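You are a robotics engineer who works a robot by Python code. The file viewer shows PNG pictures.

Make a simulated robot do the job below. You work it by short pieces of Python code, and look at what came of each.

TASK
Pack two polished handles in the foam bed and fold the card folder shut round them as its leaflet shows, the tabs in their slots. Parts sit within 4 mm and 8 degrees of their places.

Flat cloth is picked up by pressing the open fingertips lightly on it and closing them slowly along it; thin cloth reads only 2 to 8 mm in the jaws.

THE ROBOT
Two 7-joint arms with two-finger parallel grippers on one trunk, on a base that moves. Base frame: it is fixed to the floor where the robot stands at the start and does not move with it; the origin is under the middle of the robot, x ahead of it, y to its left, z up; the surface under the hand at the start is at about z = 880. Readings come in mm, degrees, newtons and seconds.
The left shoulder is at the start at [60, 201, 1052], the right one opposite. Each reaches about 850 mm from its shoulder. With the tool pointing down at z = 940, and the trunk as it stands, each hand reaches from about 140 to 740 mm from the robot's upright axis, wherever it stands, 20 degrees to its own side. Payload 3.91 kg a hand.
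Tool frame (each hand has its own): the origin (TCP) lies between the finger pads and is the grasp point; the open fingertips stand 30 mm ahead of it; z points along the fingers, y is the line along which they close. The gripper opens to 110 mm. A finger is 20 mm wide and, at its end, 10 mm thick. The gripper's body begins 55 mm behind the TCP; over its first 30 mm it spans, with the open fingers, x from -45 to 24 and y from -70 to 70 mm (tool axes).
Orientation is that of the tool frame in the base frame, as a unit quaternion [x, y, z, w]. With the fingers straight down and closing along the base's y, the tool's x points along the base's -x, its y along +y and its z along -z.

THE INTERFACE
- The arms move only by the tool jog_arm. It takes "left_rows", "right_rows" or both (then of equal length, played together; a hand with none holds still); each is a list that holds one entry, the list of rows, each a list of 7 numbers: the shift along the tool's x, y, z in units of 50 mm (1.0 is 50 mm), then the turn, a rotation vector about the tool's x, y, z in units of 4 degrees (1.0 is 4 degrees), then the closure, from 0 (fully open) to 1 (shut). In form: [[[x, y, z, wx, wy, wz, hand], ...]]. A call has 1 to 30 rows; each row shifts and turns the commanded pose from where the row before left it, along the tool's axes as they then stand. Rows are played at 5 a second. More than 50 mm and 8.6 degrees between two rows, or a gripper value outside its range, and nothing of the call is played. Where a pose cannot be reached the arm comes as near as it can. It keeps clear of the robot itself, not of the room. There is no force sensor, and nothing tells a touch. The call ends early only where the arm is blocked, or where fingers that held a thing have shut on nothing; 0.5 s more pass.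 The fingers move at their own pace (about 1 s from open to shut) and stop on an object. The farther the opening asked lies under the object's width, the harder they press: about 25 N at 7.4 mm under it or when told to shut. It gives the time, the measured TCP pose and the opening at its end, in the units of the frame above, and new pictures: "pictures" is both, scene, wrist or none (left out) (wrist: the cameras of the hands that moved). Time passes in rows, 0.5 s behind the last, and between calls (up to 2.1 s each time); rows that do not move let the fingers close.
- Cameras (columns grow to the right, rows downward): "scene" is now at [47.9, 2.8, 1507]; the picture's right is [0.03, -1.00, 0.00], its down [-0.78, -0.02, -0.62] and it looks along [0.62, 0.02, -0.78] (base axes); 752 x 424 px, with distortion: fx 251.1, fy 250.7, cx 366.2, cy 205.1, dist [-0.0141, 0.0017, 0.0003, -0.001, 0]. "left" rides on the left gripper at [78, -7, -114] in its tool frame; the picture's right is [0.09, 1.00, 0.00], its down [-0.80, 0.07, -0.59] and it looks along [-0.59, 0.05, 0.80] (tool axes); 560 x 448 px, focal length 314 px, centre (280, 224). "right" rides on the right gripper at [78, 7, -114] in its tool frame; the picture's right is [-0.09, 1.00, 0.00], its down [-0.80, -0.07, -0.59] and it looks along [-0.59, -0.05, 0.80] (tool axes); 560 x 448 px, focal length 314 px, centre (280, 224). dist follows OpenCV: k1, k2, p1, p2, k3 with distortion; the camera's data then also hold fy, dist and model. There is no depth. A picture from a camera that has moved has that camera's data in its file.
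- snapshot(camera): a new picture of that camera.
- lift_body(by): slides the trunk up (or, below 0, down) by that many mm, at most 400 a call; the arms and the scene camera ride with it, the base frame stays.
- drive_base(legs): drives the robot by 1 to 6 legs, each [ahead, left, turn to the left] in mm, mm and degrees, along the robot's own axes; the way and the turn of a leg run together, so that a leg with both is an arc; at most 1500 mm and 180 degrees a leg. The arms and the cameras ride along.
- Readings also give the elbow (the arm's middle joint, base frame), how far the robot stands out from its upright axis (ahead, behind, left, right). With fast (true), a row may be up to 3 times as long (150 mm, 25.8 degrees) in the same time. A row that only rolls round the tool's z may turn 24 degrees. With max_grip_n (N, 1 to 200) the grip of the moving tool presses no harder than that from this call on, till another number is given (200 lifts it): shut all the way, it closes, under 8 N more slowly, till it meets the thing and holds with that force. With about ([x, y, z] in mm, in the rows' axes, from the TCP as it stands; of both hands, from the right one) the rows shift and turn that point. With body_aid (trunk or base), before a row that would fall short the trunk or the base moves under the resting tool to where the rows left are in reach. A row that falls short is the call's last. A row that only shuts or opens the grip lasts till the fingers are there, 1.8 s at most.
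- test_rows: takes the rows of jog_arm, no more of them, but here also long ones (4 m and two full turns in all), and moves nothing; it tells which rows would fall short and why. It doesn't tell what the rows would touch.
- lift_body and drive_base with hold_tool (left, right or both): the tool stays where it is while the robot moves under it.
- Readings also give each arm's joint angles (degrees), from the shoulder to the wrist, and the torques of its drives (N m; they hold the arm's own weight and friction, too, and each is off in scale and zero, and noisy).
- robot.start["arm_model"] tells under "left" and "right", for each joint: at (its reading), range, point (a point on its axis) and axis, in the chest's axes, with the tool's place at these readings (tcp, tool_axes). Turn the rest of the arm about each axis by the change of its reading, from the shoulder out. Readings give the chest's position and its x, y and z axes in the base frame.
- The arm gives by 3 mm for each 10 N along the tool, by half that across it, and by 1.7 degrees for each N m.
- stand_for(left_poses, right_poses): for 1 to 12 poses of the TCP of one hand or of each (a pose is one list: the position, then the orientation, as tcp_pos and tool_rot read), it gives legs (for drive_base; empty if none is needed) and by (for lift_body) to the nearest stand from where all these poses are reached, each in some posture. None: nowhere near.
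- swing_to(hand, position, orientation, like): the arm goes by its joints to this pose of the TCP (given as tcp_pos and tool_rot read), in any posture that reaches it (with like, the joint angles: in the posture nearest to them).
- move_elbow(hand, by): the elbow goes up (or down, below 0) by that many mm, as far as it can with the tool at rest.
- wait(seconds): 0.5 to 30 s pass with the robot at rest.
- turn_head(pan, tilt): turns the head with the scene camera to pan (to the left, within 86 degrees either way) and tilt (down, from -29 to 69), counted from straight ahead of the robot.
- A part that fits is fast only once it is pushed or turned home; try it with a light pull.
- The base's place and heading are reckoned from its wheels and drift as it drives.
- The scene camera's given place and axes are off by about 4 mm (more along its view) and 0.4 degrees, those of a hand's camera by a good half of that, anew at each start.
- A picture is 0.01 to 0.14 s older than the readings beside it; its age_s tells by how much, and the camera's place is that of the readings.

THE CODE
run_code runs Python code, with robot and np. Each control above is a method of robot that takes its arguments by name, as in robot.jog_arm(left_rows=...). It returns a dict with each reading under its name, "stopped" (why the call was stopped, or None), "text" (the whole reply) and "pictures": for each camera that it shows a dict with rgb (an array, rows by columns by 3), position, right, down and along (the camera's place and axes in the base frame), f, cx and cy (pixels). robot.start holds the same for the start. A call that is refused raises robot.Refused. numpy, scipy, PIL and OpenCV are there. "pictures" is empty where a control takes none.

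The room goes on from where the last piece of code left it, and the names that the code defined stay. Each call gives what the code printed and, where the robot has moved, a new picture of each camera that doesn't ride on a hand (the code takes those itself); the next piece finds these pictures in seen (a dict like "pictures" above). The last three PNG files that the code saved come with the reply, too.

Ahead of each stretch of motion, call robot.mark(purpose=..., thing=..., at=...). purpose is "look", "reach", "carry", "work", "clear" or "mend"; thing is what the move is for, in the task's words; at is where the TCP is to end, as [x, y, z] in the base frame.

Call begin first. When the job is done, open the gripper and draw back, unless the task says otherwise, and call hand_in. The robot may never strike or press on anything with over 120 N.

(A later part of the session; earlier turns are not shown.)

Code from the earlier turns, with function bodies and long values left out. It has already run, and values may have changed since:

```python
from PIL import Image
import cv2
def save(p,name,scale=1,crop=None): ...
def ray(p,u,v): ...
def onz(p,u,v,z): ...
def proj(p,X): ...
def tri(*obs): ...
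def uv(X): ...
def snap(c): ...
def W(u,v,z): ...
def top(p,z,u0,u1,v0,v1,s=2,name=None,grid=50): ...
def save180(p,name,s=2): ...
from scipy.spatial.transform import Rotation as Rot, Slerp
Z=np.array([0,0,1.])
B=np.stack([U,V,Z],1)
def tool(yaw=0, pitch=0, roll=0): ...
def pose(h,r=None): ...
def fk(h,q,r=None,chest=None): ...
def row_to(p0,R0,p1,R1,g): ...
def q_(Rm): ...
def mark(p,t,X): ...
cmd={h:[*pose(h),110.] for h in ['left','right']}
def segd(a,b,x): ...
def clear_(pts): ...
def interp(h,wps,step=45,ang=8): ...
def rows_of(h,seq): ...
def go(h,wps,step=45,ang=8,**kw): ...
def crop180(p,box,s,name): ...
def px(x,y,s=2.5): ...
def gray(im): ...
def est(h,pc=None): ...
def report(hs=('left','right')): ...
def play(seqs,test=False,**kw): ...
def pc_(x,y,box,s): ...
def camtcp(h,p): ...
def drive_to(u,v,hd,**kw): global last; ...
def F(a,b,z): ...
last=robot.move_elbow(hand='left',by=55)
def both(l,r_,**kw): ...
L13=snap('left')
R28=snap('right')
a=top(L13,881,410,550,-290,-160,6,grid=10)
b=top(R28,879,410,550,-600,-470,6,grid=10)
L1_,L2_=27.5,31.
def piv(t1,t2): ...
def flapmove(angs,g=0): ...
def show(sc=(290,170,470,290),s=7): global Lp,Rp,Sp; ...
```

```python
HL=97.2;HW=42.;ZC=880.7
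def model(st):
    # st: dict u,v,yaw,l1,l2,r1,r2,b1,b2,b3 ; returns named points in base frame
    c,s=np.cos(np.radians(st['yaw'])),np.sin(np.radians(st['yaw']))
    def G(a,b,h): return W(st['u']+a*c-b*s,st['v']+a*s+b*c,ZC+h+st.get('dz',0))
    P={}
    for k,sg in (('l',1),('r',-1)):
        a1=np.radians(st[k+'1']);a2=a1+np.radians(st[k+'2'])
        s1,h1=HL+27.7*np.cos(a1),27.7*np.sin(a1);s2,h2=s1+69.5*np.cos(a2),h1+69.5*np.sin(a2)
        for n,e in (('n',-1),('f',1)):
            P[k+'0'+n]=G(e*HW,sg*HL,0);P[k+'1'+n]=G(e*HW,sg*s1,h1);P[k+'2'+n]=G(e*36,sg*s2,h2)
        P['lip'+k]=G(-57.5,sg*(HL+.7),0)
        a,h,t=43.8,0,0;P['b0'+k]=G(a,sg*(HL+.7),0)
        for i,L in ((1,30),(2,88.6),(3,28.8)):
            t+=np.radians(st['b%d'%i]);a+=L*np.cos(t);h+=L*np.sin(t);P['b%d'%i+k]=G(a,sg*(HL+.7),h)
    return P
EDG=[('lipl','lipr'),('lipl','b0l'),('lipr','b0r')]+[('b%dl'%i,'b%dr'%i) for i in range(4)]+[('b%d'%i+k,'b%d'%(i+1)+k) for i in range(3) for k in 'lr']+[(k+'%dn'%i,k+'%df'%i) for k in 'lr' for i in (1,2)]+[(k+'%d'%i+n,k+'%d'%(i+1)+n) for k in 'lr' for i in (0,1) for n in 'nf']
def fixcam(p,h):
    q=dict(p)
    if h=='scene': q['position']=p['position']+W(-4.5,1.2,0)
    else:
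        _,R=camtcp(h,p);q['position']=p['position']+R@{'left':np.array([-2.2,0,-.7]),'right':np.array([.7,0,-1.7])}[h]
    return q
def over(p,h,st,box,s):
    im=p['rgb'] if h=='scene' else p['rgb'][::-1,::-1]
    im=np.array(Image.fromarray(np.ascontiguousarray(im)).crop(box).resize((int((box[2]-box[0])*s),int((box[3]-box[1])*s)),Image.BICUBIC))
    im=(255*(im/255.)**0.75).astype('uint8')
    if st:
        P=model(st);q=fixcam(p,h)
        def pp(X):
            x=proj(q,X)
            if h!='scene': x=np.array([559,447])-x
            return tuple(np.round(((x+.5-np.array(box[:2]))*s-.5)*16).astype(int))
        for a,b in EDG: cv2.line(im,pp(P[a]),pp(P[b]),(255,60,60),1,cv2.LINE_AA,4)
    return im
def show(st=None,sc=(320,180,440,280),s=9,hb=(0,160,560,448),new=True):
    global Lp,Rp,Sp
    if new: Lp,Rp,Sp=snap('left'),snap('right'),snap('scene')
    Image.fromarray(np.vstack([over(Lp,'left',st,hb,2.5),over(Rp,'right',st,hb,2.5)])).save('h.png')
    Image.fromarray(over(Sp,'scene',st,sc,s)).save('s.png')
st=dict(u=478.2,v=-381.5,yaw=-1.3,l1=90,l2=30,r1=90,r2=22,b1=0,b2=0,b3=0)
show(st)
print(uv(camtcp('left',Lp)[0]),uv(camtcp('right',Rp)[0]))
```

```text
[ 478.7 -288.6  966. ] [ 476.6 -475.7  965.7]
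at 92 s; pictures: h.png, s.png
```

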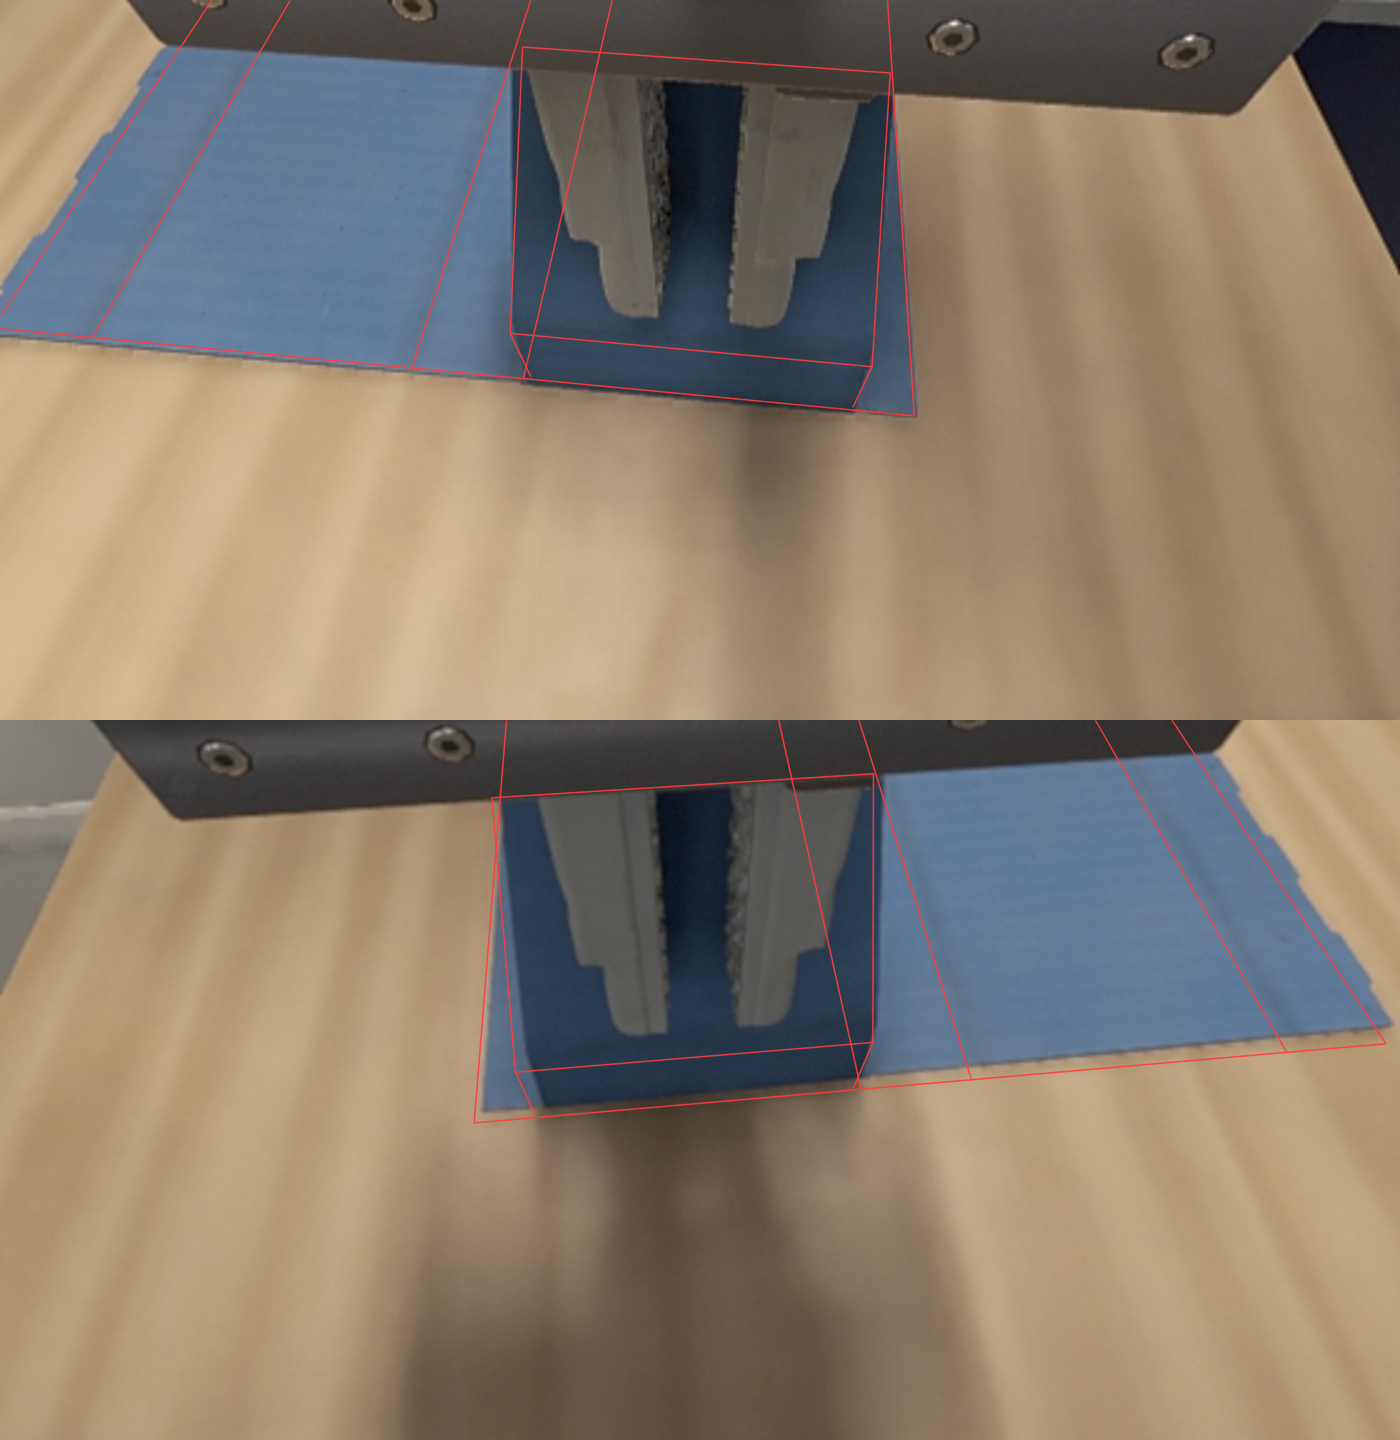

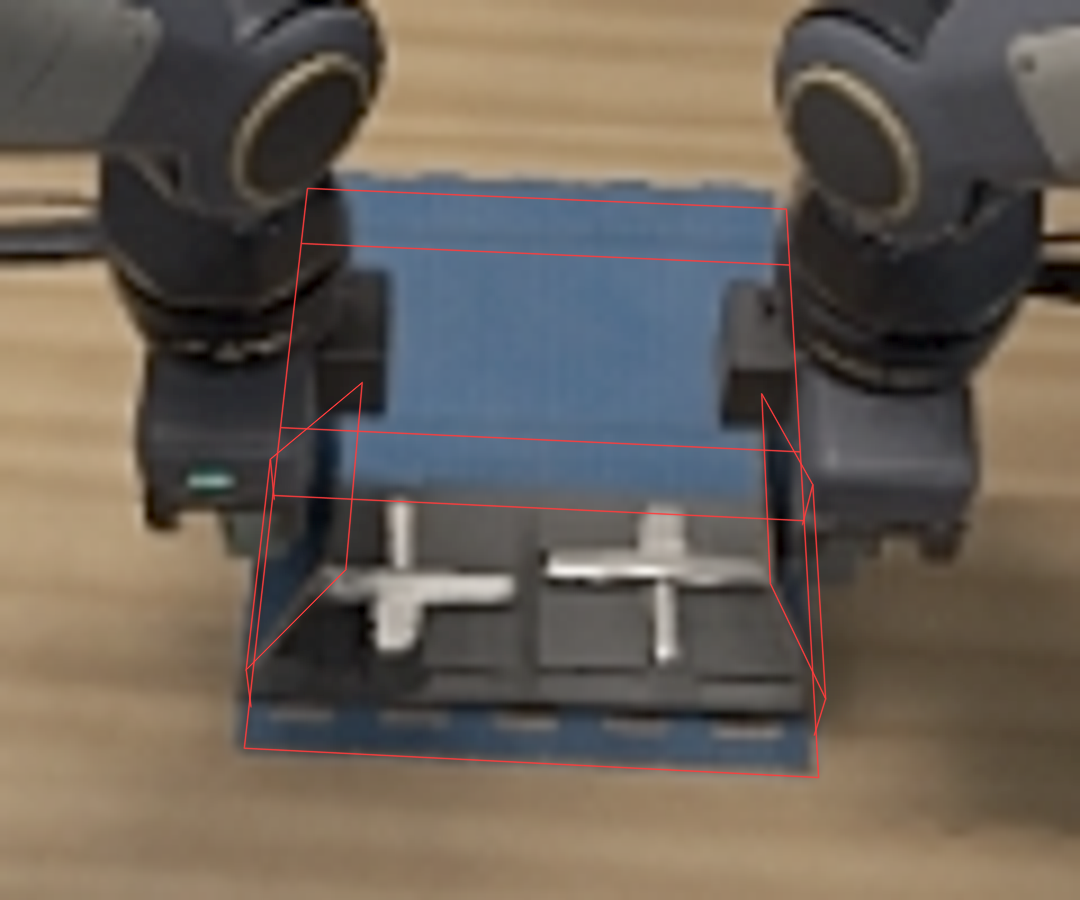

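```python
from scipy.optimize import least_squares
def fit(st,free,L=None,R=None,S=None,hb=(0,160),hs=2.5,hoff=720,sc=(320,180),s=9):
    obs=[]
    for k,(x,y) in (L or {}).items(): obs.append((0,k,np.array([559.5-(hb[0]+x/hs),447.5-(hb[1]+y/hs)])))
    for k,(x,y) in (R or {}).items(): obs.append((1,k,np.array([559.5-(hb[0]+x/hs),447.5-(hb[1]+(y-hoff)/hs)])))
    for k,(x,y) in (S or {}).items(): obs.append((2,k,np.array([sc[0]+x/s-.5,sc[1]+y/s-.5])))
    cams=[fixcam(Lp,'left'),fixcam(Rp,'right'),fixcam(Sp,'scene')];n=len(free)
    def res(x):
        d=dict(st);d.update(zip(free,x[:n]));P=model(d);off=x[n:].reshape(3,3)
        return np.concatenate([(proj(cams[c],P[k]-off[c])-q)/(0.5 if c==2 else 1) for c,k,q in obs]+[x[n:]/1.5,(x[:n]-x0[:n])/100])
    x0=np.array([st.get(k,0) for k in free]+[0]*9,float)
    o=least_squares(res,x0);d=dict(st);d.update({k:round(float(v),1) for k,v in zip(free,o.x[:n])})
    print(d,'rms',round(float(np.sqrt(np.mean(o.fun[:2*len(obs)]**2))),2),'off',(o.x[n:].reshape(3,3)@B).tolist().__repr__()[:0],o.x[n:].reshape(3,3)@B);return d
st=fit(st,['u','v','yaw','l1','r1'],L=dict(lipl=(916,417),l0n=(853,412),l0f=(521,382),l1n=(868,366),l1f=(510,333)),R=dict(lipr=(484,1111),r0n=(543,1107),r0f=(864,1076),r1n=(527,1053),r1f=(876,1023),b3r=(1393,1024)),S=dict(lipl=(235,748),lipr=(810,773),b3r=(772,194)))
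```

```text
{'u': 479.8, 'v': -379.1, 'yaw': -0.7, 'l1': 93.2, 'l2': 30, 'r1': 94.0, 'r2': 22, 'b1': 0, 'b2': 0, 'b3': 0} rms 0.93 off  [[ 0.1  0.7 -1. ]
 [-0.   0.3 -1.8]
 [-0.  -0.9 -0.6]]
at 92 s; pictures: none, as the robot has not moved
```

```python
FC=np.array([479.3,-379.1]);FY=-0.7
cmd['left'][0]=(cmd['left'][0]+camtcp('left',Lp)[0])/2;cmd['right'][0]=(cmd['right'][0]+camtcp('right',Rp)[0])/2
cmd['left'][2]=cmd['right'][2]=20
mark('work','side flaps of the card folder',F(0,-72,938))
l=[];r_=[]
for a in (122,133,144,155,165,174,180,183):
    t=np.radians(a);b=94.5+31*np.cos(t)+9.5;z=ZC+27.7+0.7+31*np.sin(t)+30
    l.append((F(0,b,z),tool(-90+FY),20,-1));r_.append((F(0,-b,z),tool(90+FY),20,-1))
both(l,r_,test=True)
both(l,r_);st.update(l2=88,r2=88);show(st)
```

```text
8 every row is in reach
t 93.7 chest [  40.7 -357.6 1141.8] pic 37
left uvz [ 479.7 -306.8  939. ] err [-0.5 -0.7  1.5] fkerr [-1.6 -1.   2.9] rot [-0.1 -0.1 -0.1] w 20.3 clr [235, 173, 220] elb [ 342.4 -147.4 1376.4]
   q [-16.6, 48.7, 5.6, 102.3, -35.5, 42.2, -41.1] tq [-4.48, -11.82, 1.6, -2.94, -0.11, 0.19, -0.04]
right uvz [ 477.6 -451.5  940.1] err [-0.8  0.7  2.6] fkerr [-2.6  0.9  2.7] rot [ 0.2 -0.   0.3] w 19.9 clr [548, 363, 363] elb [ 334.6 -597.2 1382.5]
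   q [-11.2, 44.9, 5.0, 106.3, -36.8, 40.3, -43.8] tq [-4.58, -11.29, 1.69, -2.52, 0.1, -0.02, 0.11]
at 94 s; pictures: scene, h.png, s.png
```

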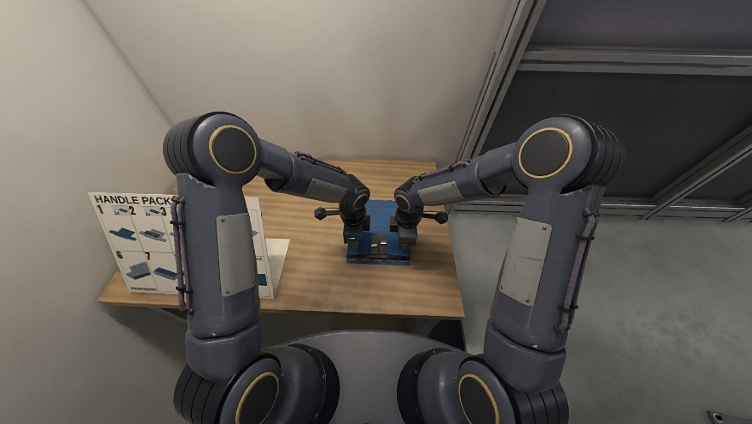

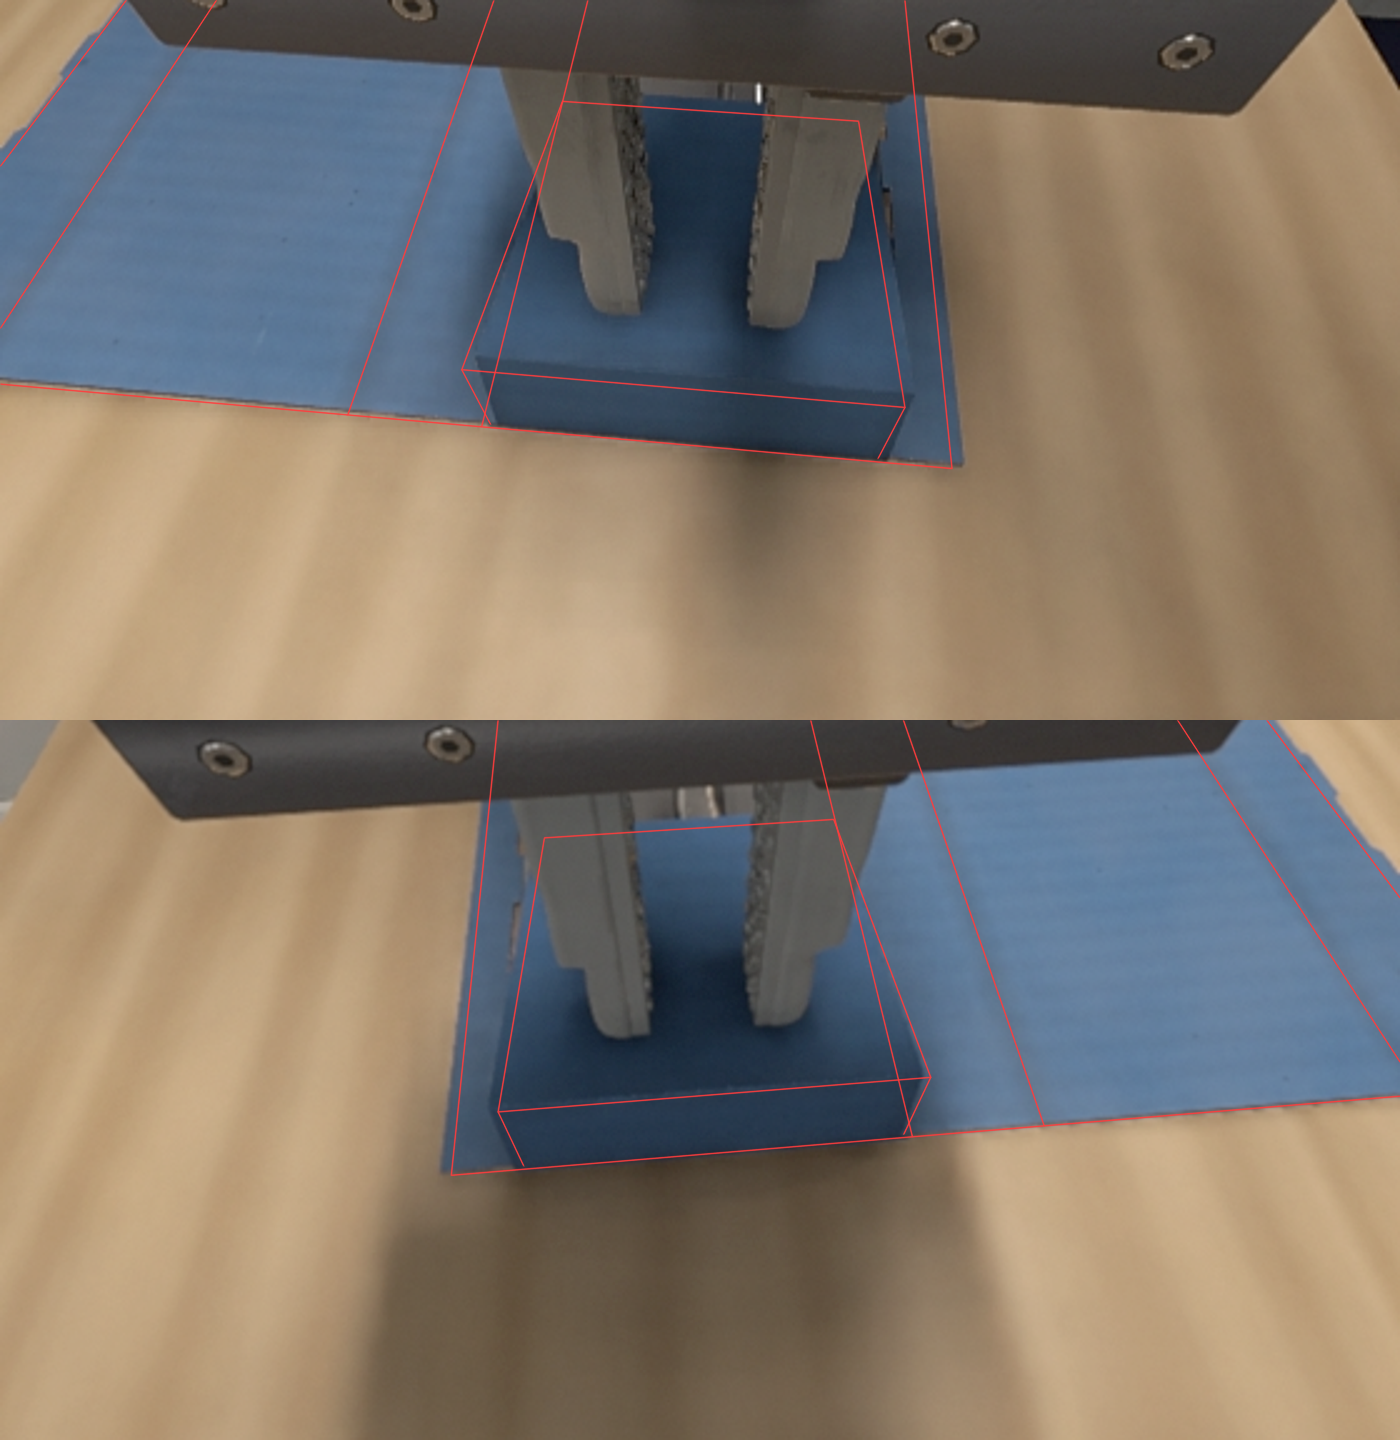

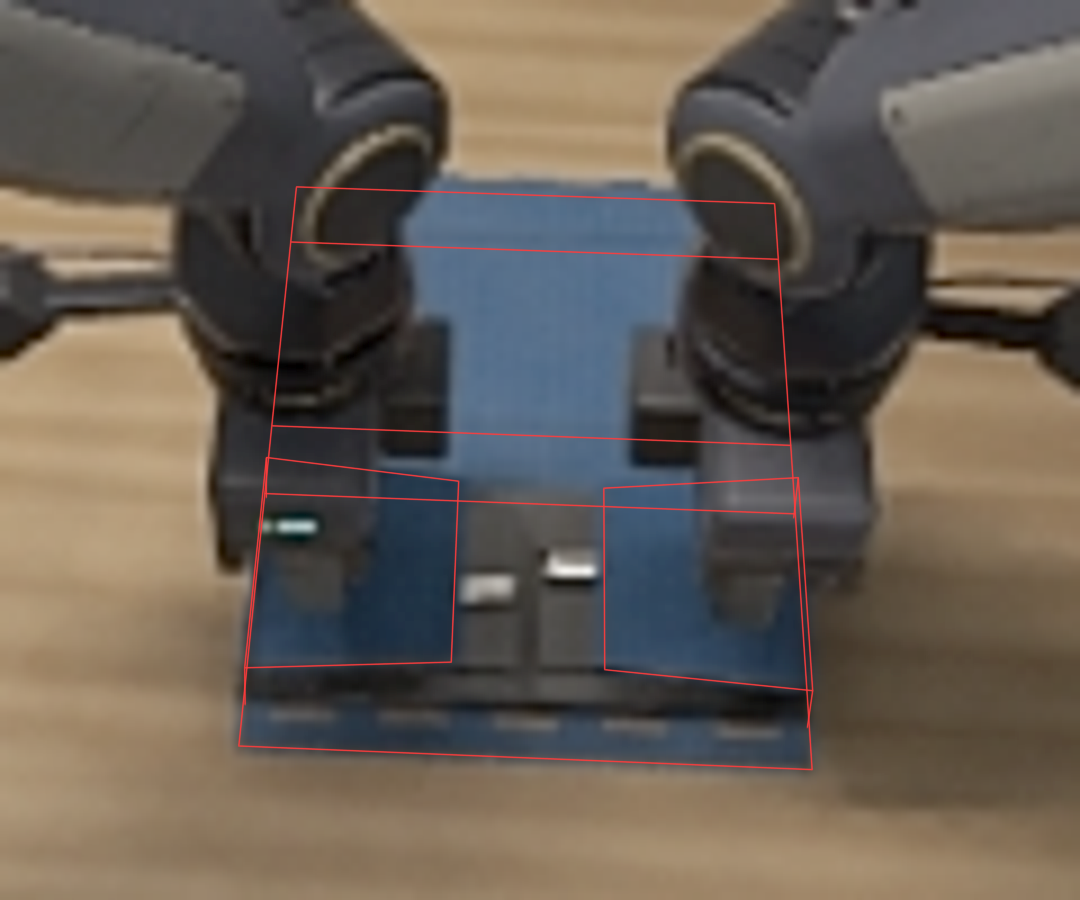

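```python
mark('clear','side flaps of the card folder',F(0,-105,975))
both([(F(0,77,952),None,20,-2),(F(0,105,975),None,20,-2)],[(F(0,-77,952),None,20,-2),(F(0,-105,975),None,20,-2)]);
```

```text
t 95.0 chest [  41.  -357.6 1141.6] pic 38
left uvz [ 480.8 -275.1  975.9] err [ 0.2 -1.   0.9] fkerr [-3.  -1.   1.3] rot [-0.2  0.  -0.1] w 20.3 clr [254, 162, 188] elb [ 317.6 -116.4 1396.8]
   q [-13.0, 41.5, 7.2, 104.4, -33.6, 46.4, -46.3] tq [-5.58, -12.65, 2.31, -3.98, -0.08, 0.05, 0.0]
right uvz [ 477.3 -484.3  973.8] err [-0.8 -0.3 -1.2] fkerr [-3.4 -0.7  0.1] rot [0.2 0.1 0.3] w 19.9 clr [560, 397, 396] elb [ 306.2 -626.7 1401.3]
   q [-7.0, 37.7, 6.8, 107.8, -34.5, 44.8, -49.9] tq [-5.05, -12.95, 2.11, -3.79, 0.07, 0.02, 0.14]
at 95 s; pictures: scene
```

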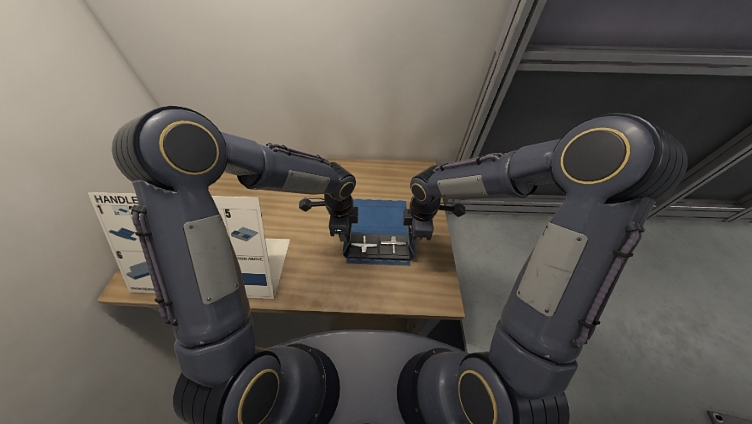

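```python
st.update(u=478.3);show(st)
```

```text
at 95 s; pictures: h.png, s.png
```

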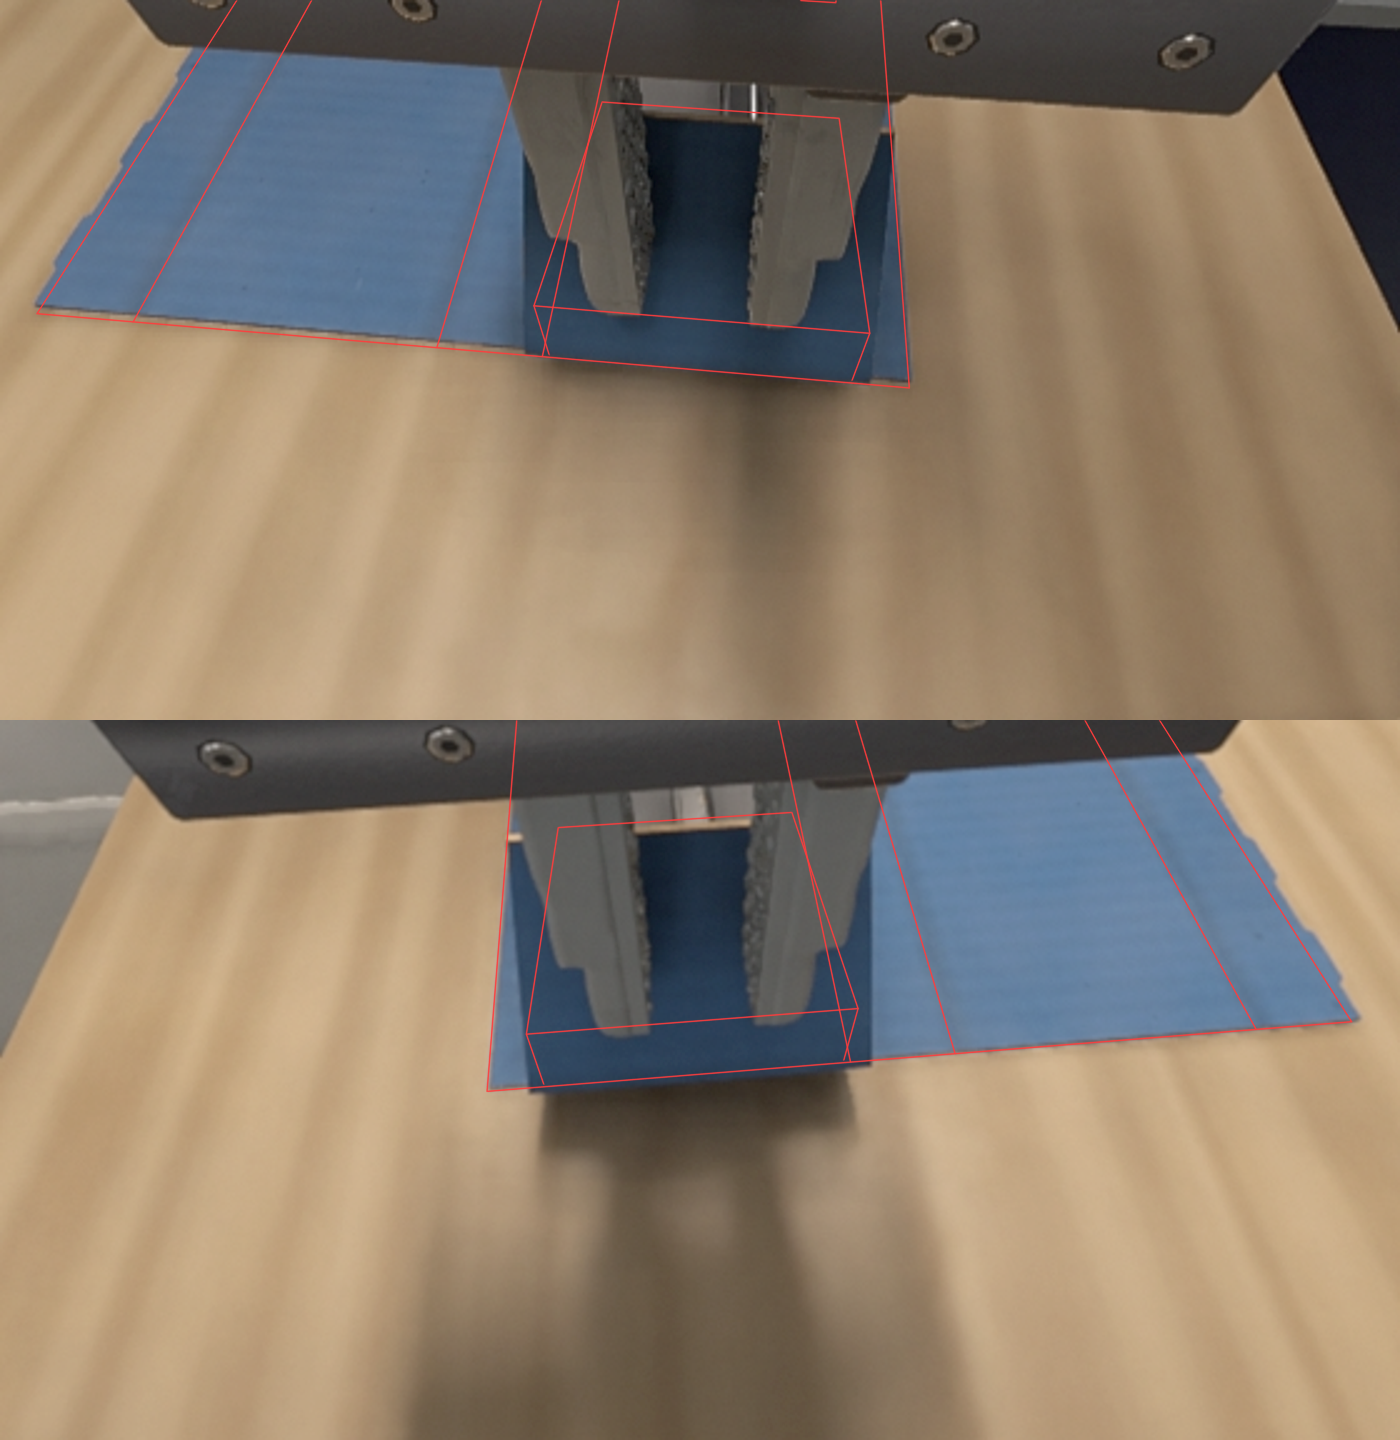

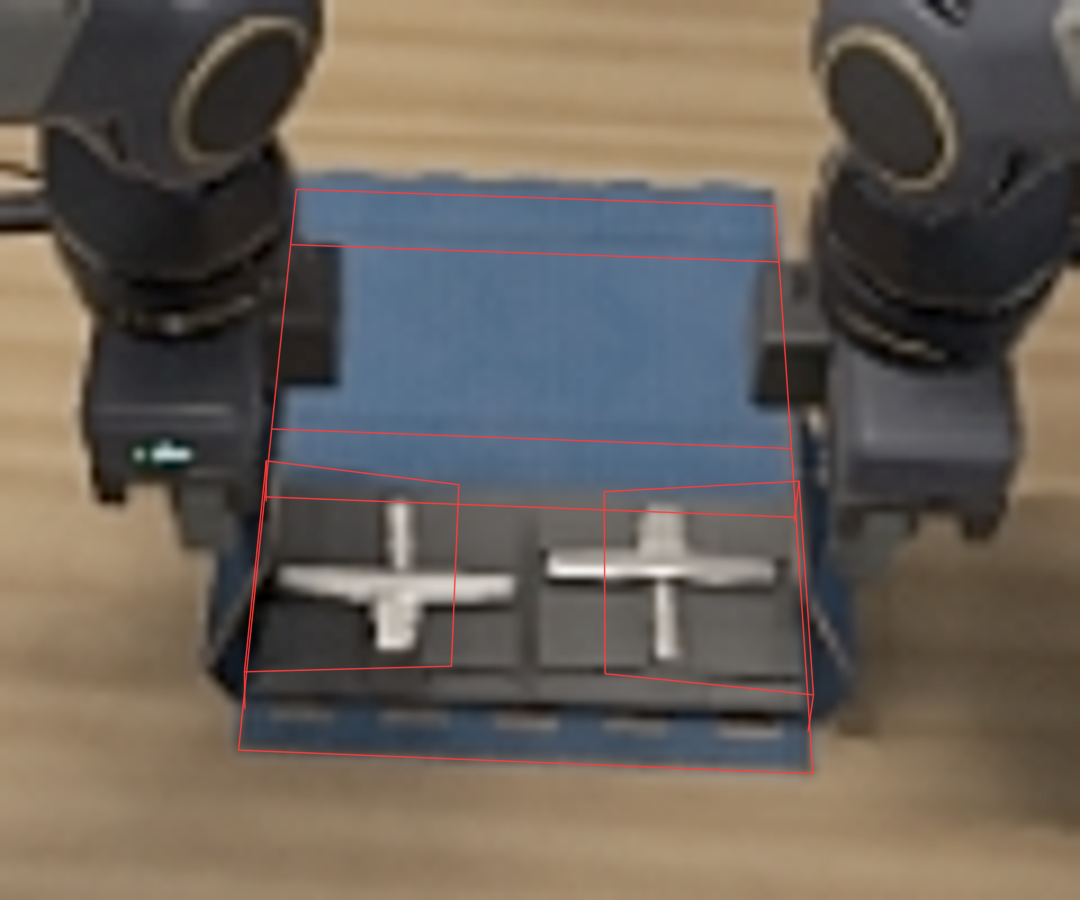

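```python
st.update(l1=65,l2=50,r1=65,r2=50)
st=fit(st,['u','v','yaw','l1','r1','l2','r2'],L=dict(lipl=(910,382),l1n=(871,383),l1f=(525,353),l2n=(892,131),b3l=(37,304)),R=dict(lipr=(490,1088),r1n=(529,1093),r1f=(871,1065),r2n=(507,839),b3r=(1358,1019)),S=dict(lipl=(237,748),lipr=(811,771),l1n=(205,672),r1n=(853,695)))
show(st,new=False)
```

```text
{'u': 479.0, 'v': -379.4, 'yaw': -0.8, 'l1': 64.4, 'l2': 46.8, 'r1': 62.5, 'r2': 48.7, 'b1': 0, 'b2': 0, 'b3': 0} rms 0.35 off  [[ 0.7  1.2 -1.1]
 [-0.4 -0.6 -1. ]
 [-0.4 -0.6 -0. ]]
at 95 s; pictures: h.png, s.png
```

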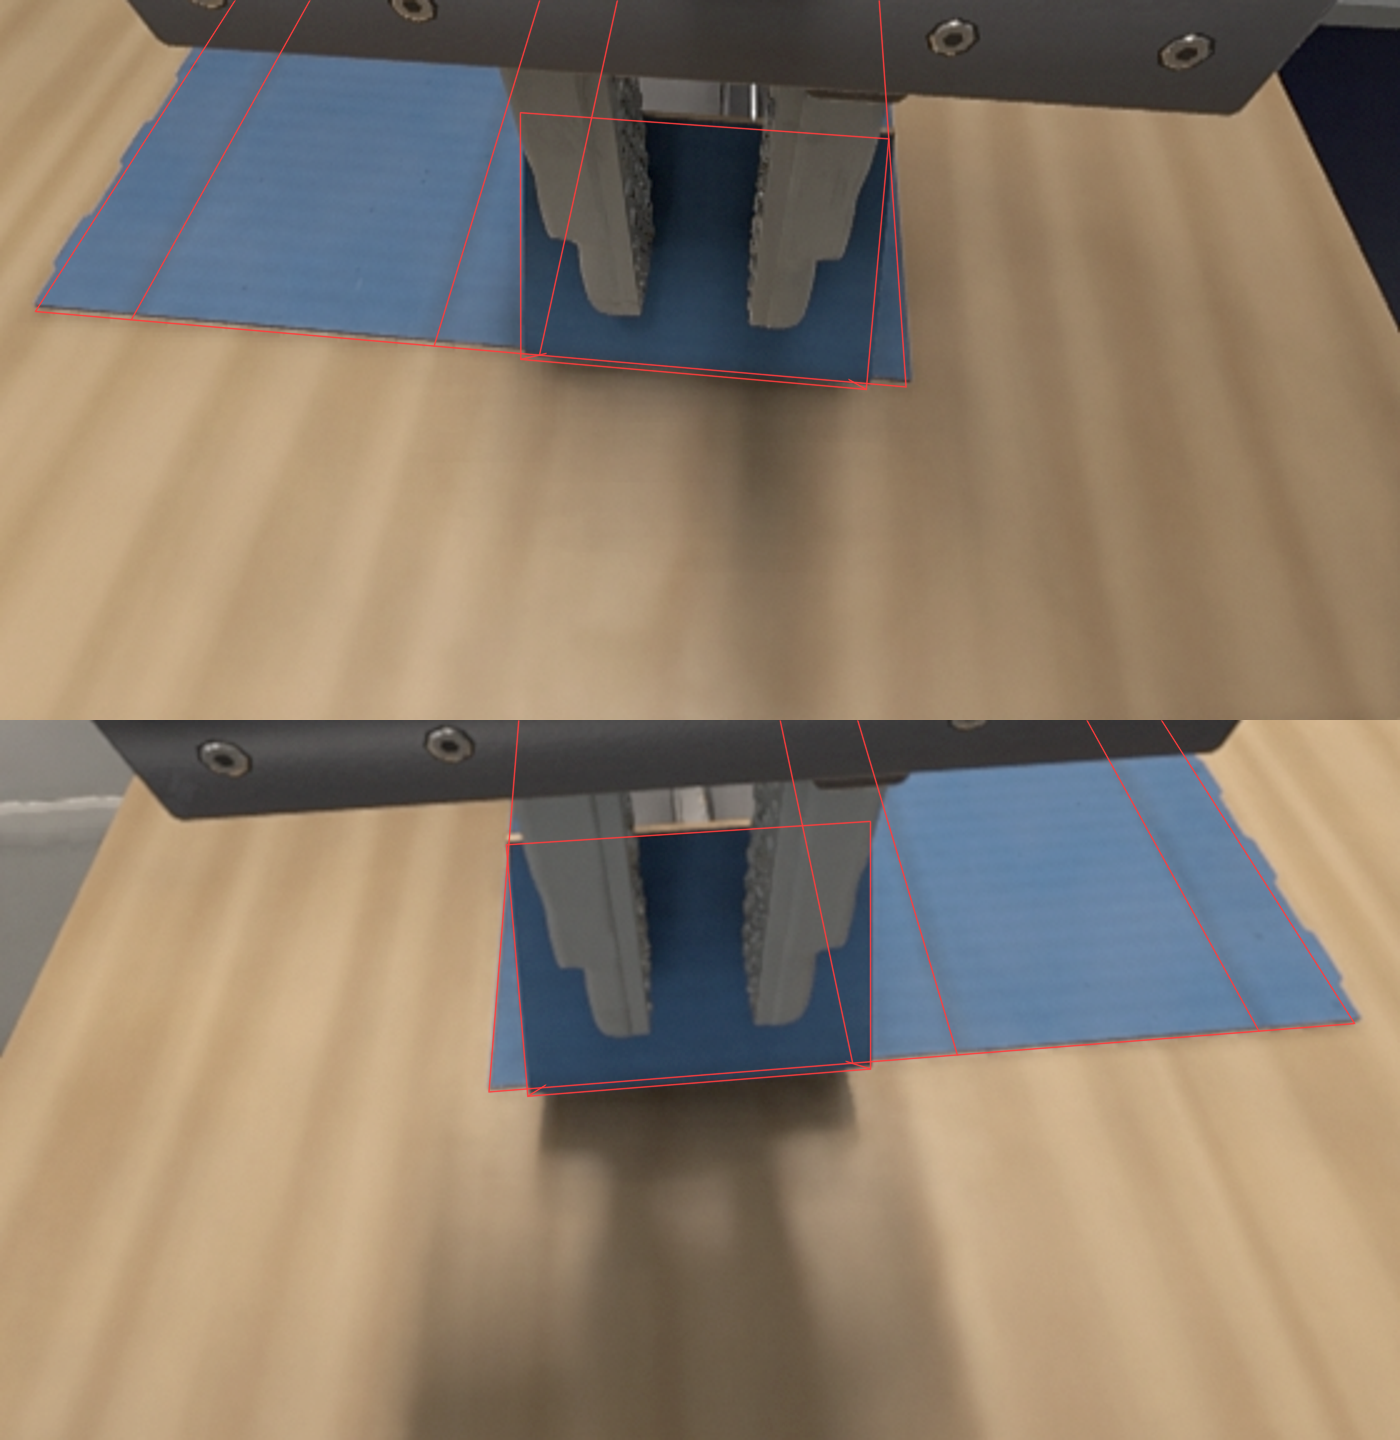

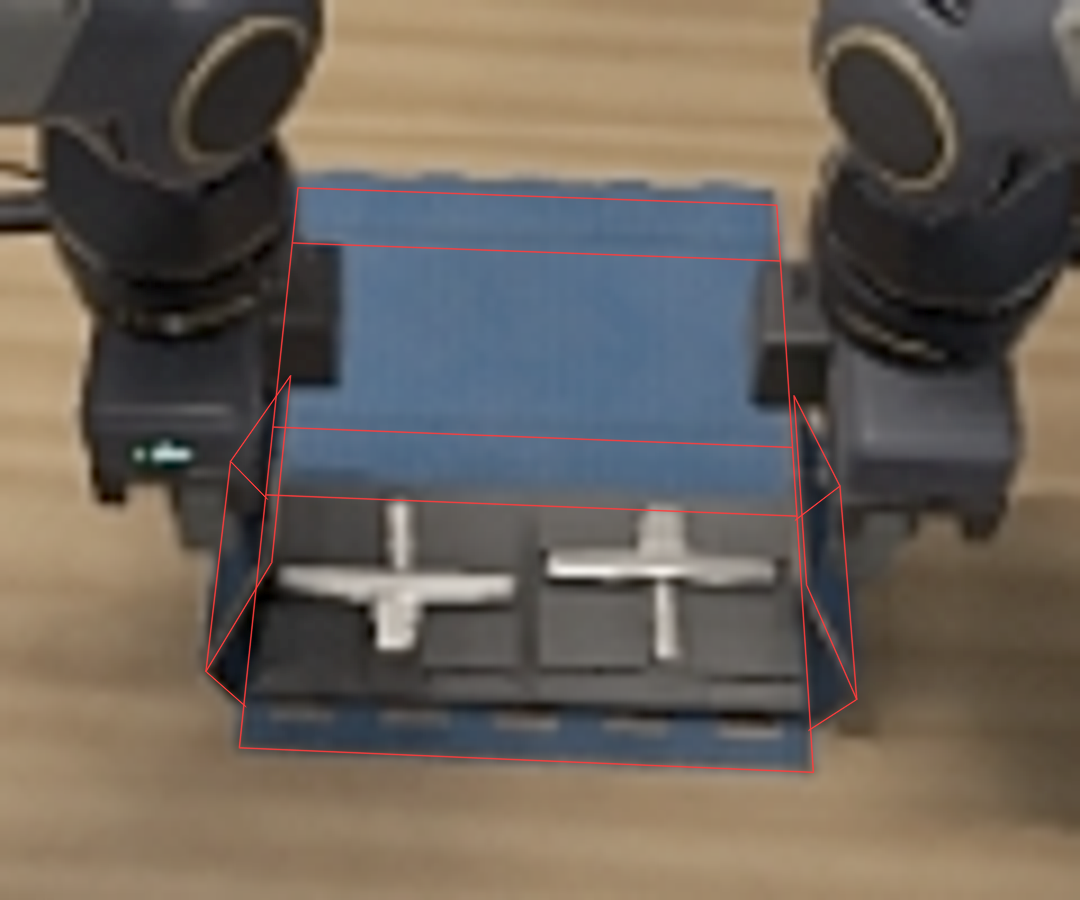

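```python
def tipat(X,R,off=(0,0,30)): return X-R@np.array(off,float)
Rr=tool(90+FY,25)
mark('reach','side wall of the card folder',tipat(F(0,-106,893),Rr))
both([(F(0,128,990),None,30,-2),(F(-20,125,1030),tool(-65,8),50,-4)],[(F(0,-112,975),None,98,-3),(tipat(F(0,-116,925),Rr),Rr,98,-3)]);
```

```text
t 96.7 chest [  40.8 -357.9 1141.7] pic 39
left uvz [ 459.6 -257.2 1032.3] err [-1.2 -3.4  2.3] fkerr [-3.2 -2.8  2.5] rot [-0.   0.   0.1] w 50.1 clr [300, 159, 149] elb [ 253.7  -84.4 1433.7]
   q [-11.8, 27.9, 6.0, 111.6, -23.8, 43.5, -30.9] tq [-3.73, -10.36, 2.44, -4.57, 0.01, -0.04, -0.05]
right uvz [ 478.5 -507.6  952.1] err [ 0.8  0.2 -0.1] fkerr [-1.7 -0.6  0.3] rot [-0.  -0.2  0.4] w 98.2 clr [560, 506, 434] elb [ 297.8 -729.  1357.5]
   q [23.5, 39.4, 23.4, 109.4, -17.2, 34.8, -80.3] tq [-4.8, -13.47, 3.16, -2.69, 0.22, -0.16, 0.14]
at 97 s; pictures: scene
```

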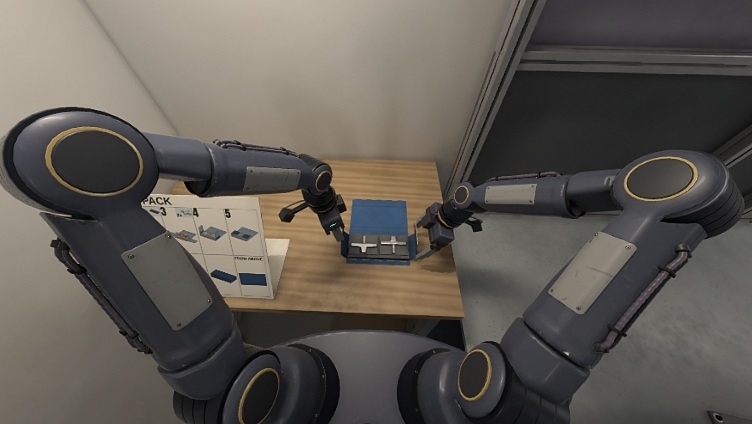

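```python
show(st)
```

```text
at 97 s; pictures: h.png, s.png
```

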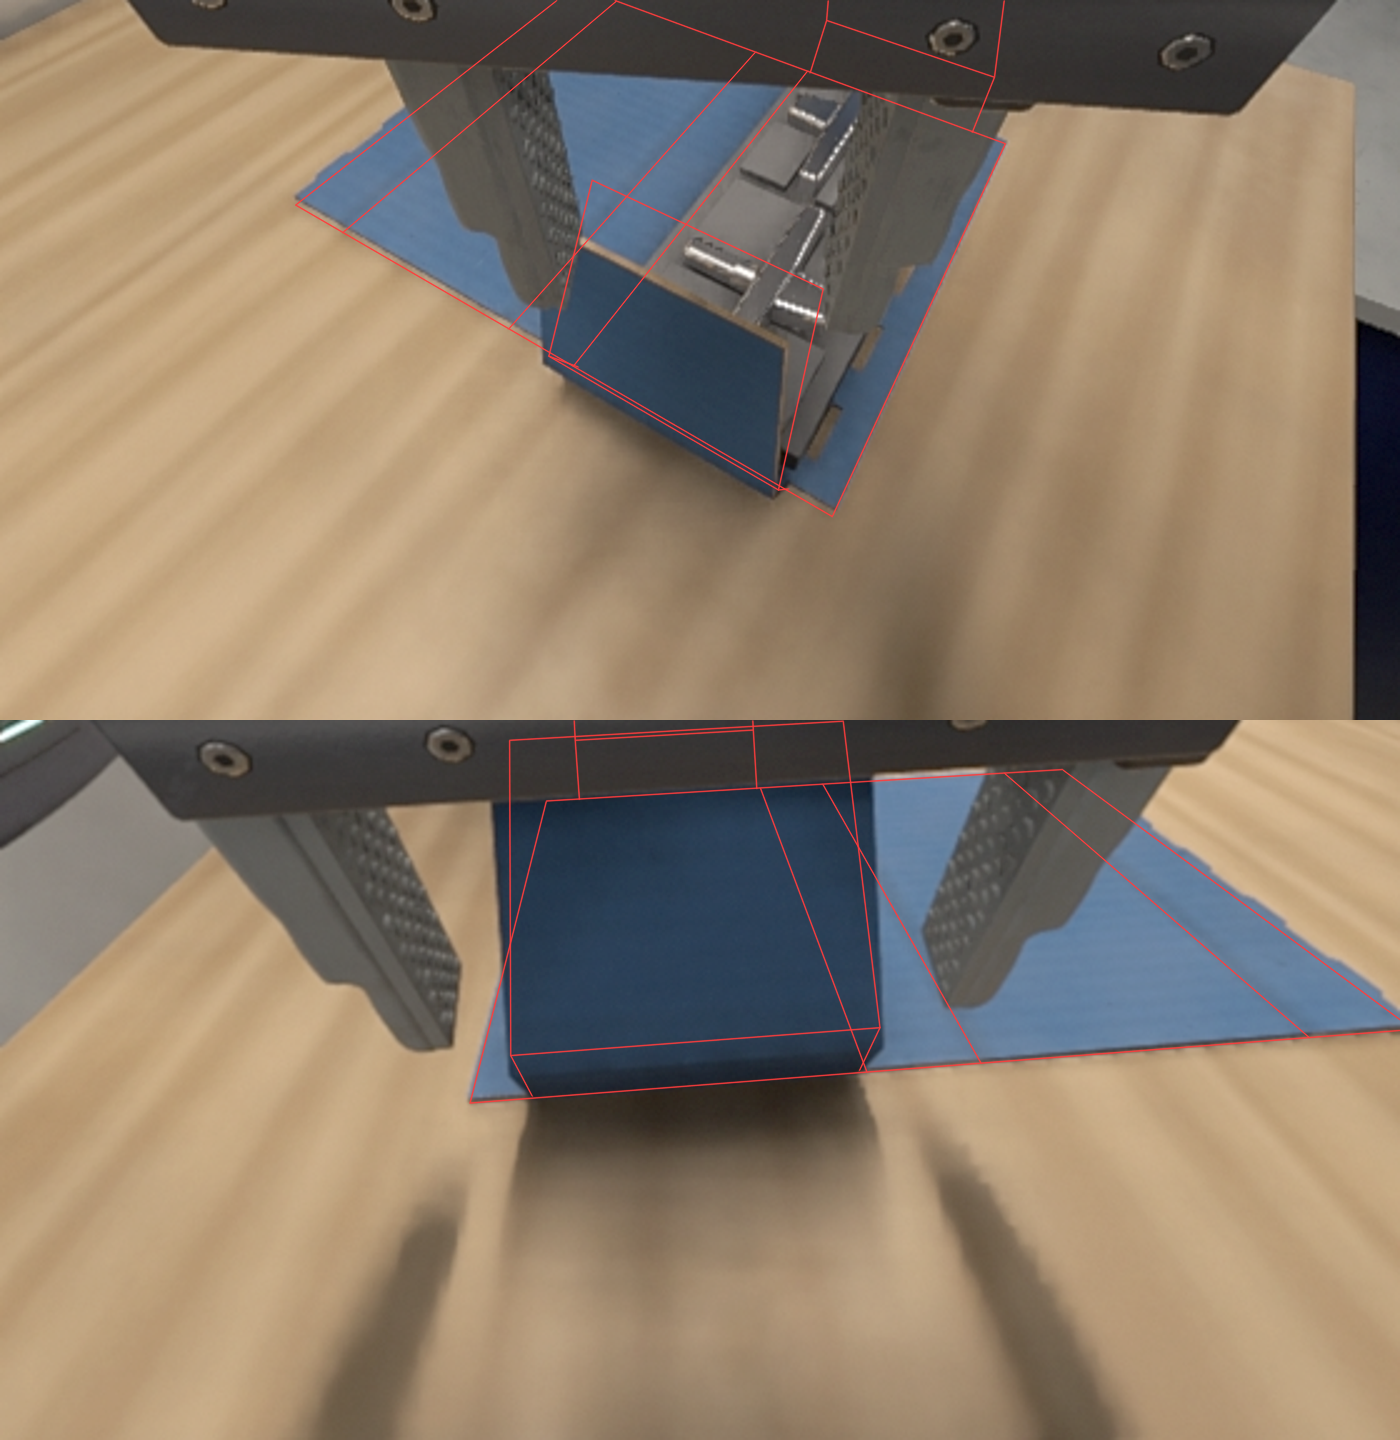

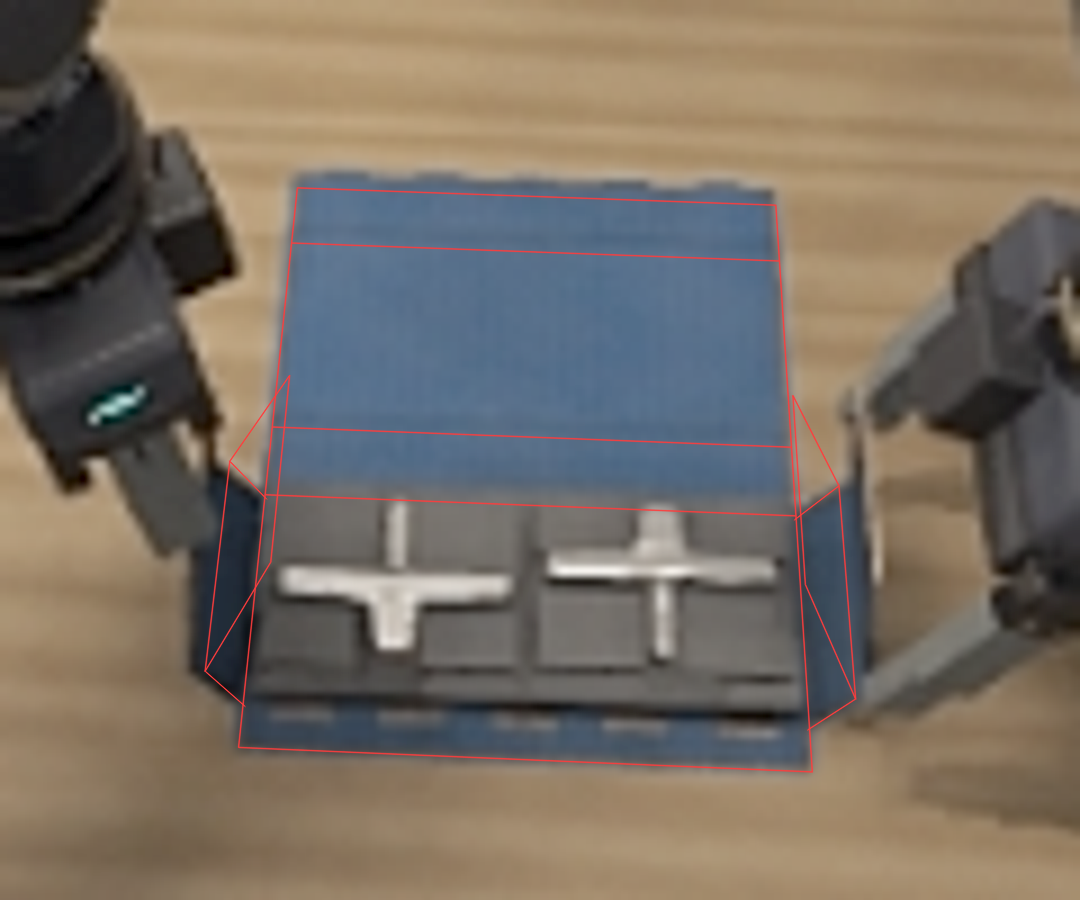

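```python
st=fit(st,['u','v','yaw','l1','r1','l2','r2'],L=dict(lipl=(834,510),l1n=(773,496),l1f=(543,362),l2n=(786,346),l2f=(581,241),b3l=(295,198)),R=dict(lipr=(471,1099),r1n=(508,1075),r1f=(883,1046),r0n=(530,1096),r0f=(862,1070)),S=dict(lipl=(237,748),lipr=(811,771),l1n=(190,672),r1n=(868,700),r2n=(880,580),r2f=(855,395)))
def FF(c,y):
    def f(a,b,z):
        cs,s=np.cos(np.radians(y)),np.sin(np.radians(y))
        return W(c[0]+a*cs-b*s,c[1]+a*s+b*cs,z)
    return f
G=FF((500,-508),-20);GY=-20
RL=tool(GY,50);R25_=tool(90+GY,25);R45=tool(90+GY,48);R65=tool(90+GY,68)
seqL=[(cmd['left'][0],cmd['left'][1]),(tipat(G(-18,75,1000),RL),RL),(tipat(G(-18,75,955),RL),RL),(tipat(G(-18,0,916),RL),RL)];seqL+=[seqL[-1]]*6
seqR=[(tipat(F(0,-110,893),Rr),Rr),(tipat(G(0,-110,893),R25_),R25_),(tipat(G(15,-80,916),R45),R45),(tipat(G(15,-80,916),R45),R45),(tipat(G(80,-140,920),R65),R65),(tipat(G(125,-78,862),R65),R65),(tipat(G(115,-78,940),R65),R65),(tipat(G(60,-78,985),R65),R65),(tipat(G(20,-78,978),R65),R65),(tipat(G(-5,-78,963),R65),R65)]
play({'left':[(p,R,80) for p,R in seqL],'right':[(p,R,0) for p,R in seqR]},test=True);
```

```text
{'u': 479.3, 'v': -381.1, 'yaw': -0.7, 'l1': 50.5, 'l2': 48.3, 'r1': 52.8, 'r2': 43.4, 'b1': 0, 'b2': 0, 'b3': 0} rms 2.39 off  [[-0.1  2.7  4.2]
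 [ 0.4 -1.2 -0.9]
 [-0.3 -1.4 -0.2]]
10 every row is in reach
at 97 s; pictures: scene
```

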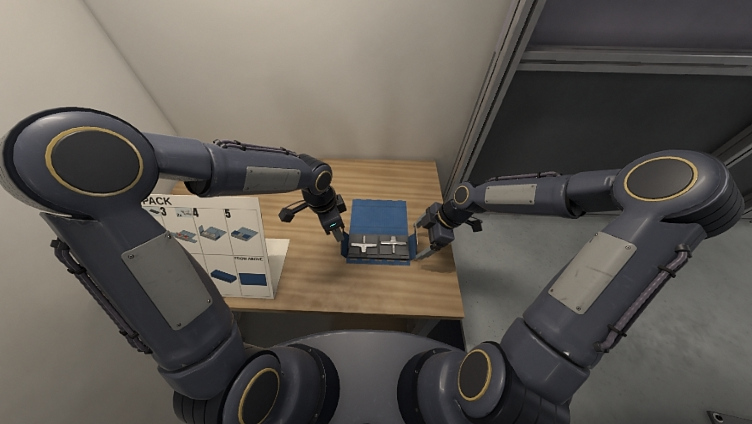

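```python
go('right',[(tipat(F(0,-109,892),Rr),Rr,92,12),(None,None,0)],max_grip_n=14)
if 82<last['right_width']<87:
    pe=tipat(G(0,-109,893),R25_)
    mark('carry','card folder',pe)
    p0=cmd['right'][0]+Z*1.0
    rr=[];ll=[];pl0,Rl0,_=cmd['left'];pl1=tipat(G(-18,85,1005),RL)
    sr=Slerp([0,1],Rot.from_matrix([Rr,R25_]));sl=Slerp([0,1],Rot.from_matrix([Rl0,RL]))
    n=14
    for i in range(1,n+1):
        t=(1-np.cos(np.pi*i/n))/2;t2=i/n
        rr.append((p0+(pe-p0)*t,sr(t).as_matrix(),0));ll.append((pl0+(pl1-pl0)*t2,sl(t2).as_matrix(),50+34*t2))
    play({'left':ll,'right':rr})
st.update(u=500,v=-508,yaw=-20,l1=53,l2=43);show(st,sc=(350,170,500,285),s=8)
```

```text
t 98.6 chest [  40.9 -357.6 1141.7] pic 40
right uvz [ 479.8 -500.2  920.9] err [2.  0.5 1.7] fkerr [-0.3  0.1  1.9] rot [ 0.  -0.   0.4] w 84.2 clr [560, 500, 431] elb [ 319.5 -726.2 1337.8]
   q [22.4, 44.3, 21.2, 108.8, -19.2, 30.6, -79.7] tq [-3.99, -13.33, 3.16, -2.18, 0.22, -0.14, 0.05]
t 102.5 chest [  41.6 -358.6 1141.8] pic 41
left uvz [ 490.3 -412.2 1024.6] err [-0.2  1.9  0.3] fkerr [-1.3  1.2  0.8] rot [0.  0.2 0. ] w 84.4 clr [314, 285, 284] elb [ 165.7 -347.  1414.4]
   q [-76.5, 55.6, -45.7, 122.1, -1.3, -18.7, 29.4] tq [-2.65, -11.63, -2.24, -3.41, 0.01, -0.77, -0.03]
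right uvz [ 457.3 -621.9  919.9] err [-1.1  0.5 -0.3] fkerr [-1.3  0.9  0.6] rot [-0.  -0.   0.2] w 84.1 clr [561, 613, 543] elb [ 250.9 -778.  1352.4]
   q [41.6, 36.1, 21.9, 113.3, -13.7, 27.0, -83.9] tq [-4.45, -14.31, 3.12, -1.73, 0.27, -0.13, 0.14]
at 103 s; pictures: scene, h.png, s.png
```

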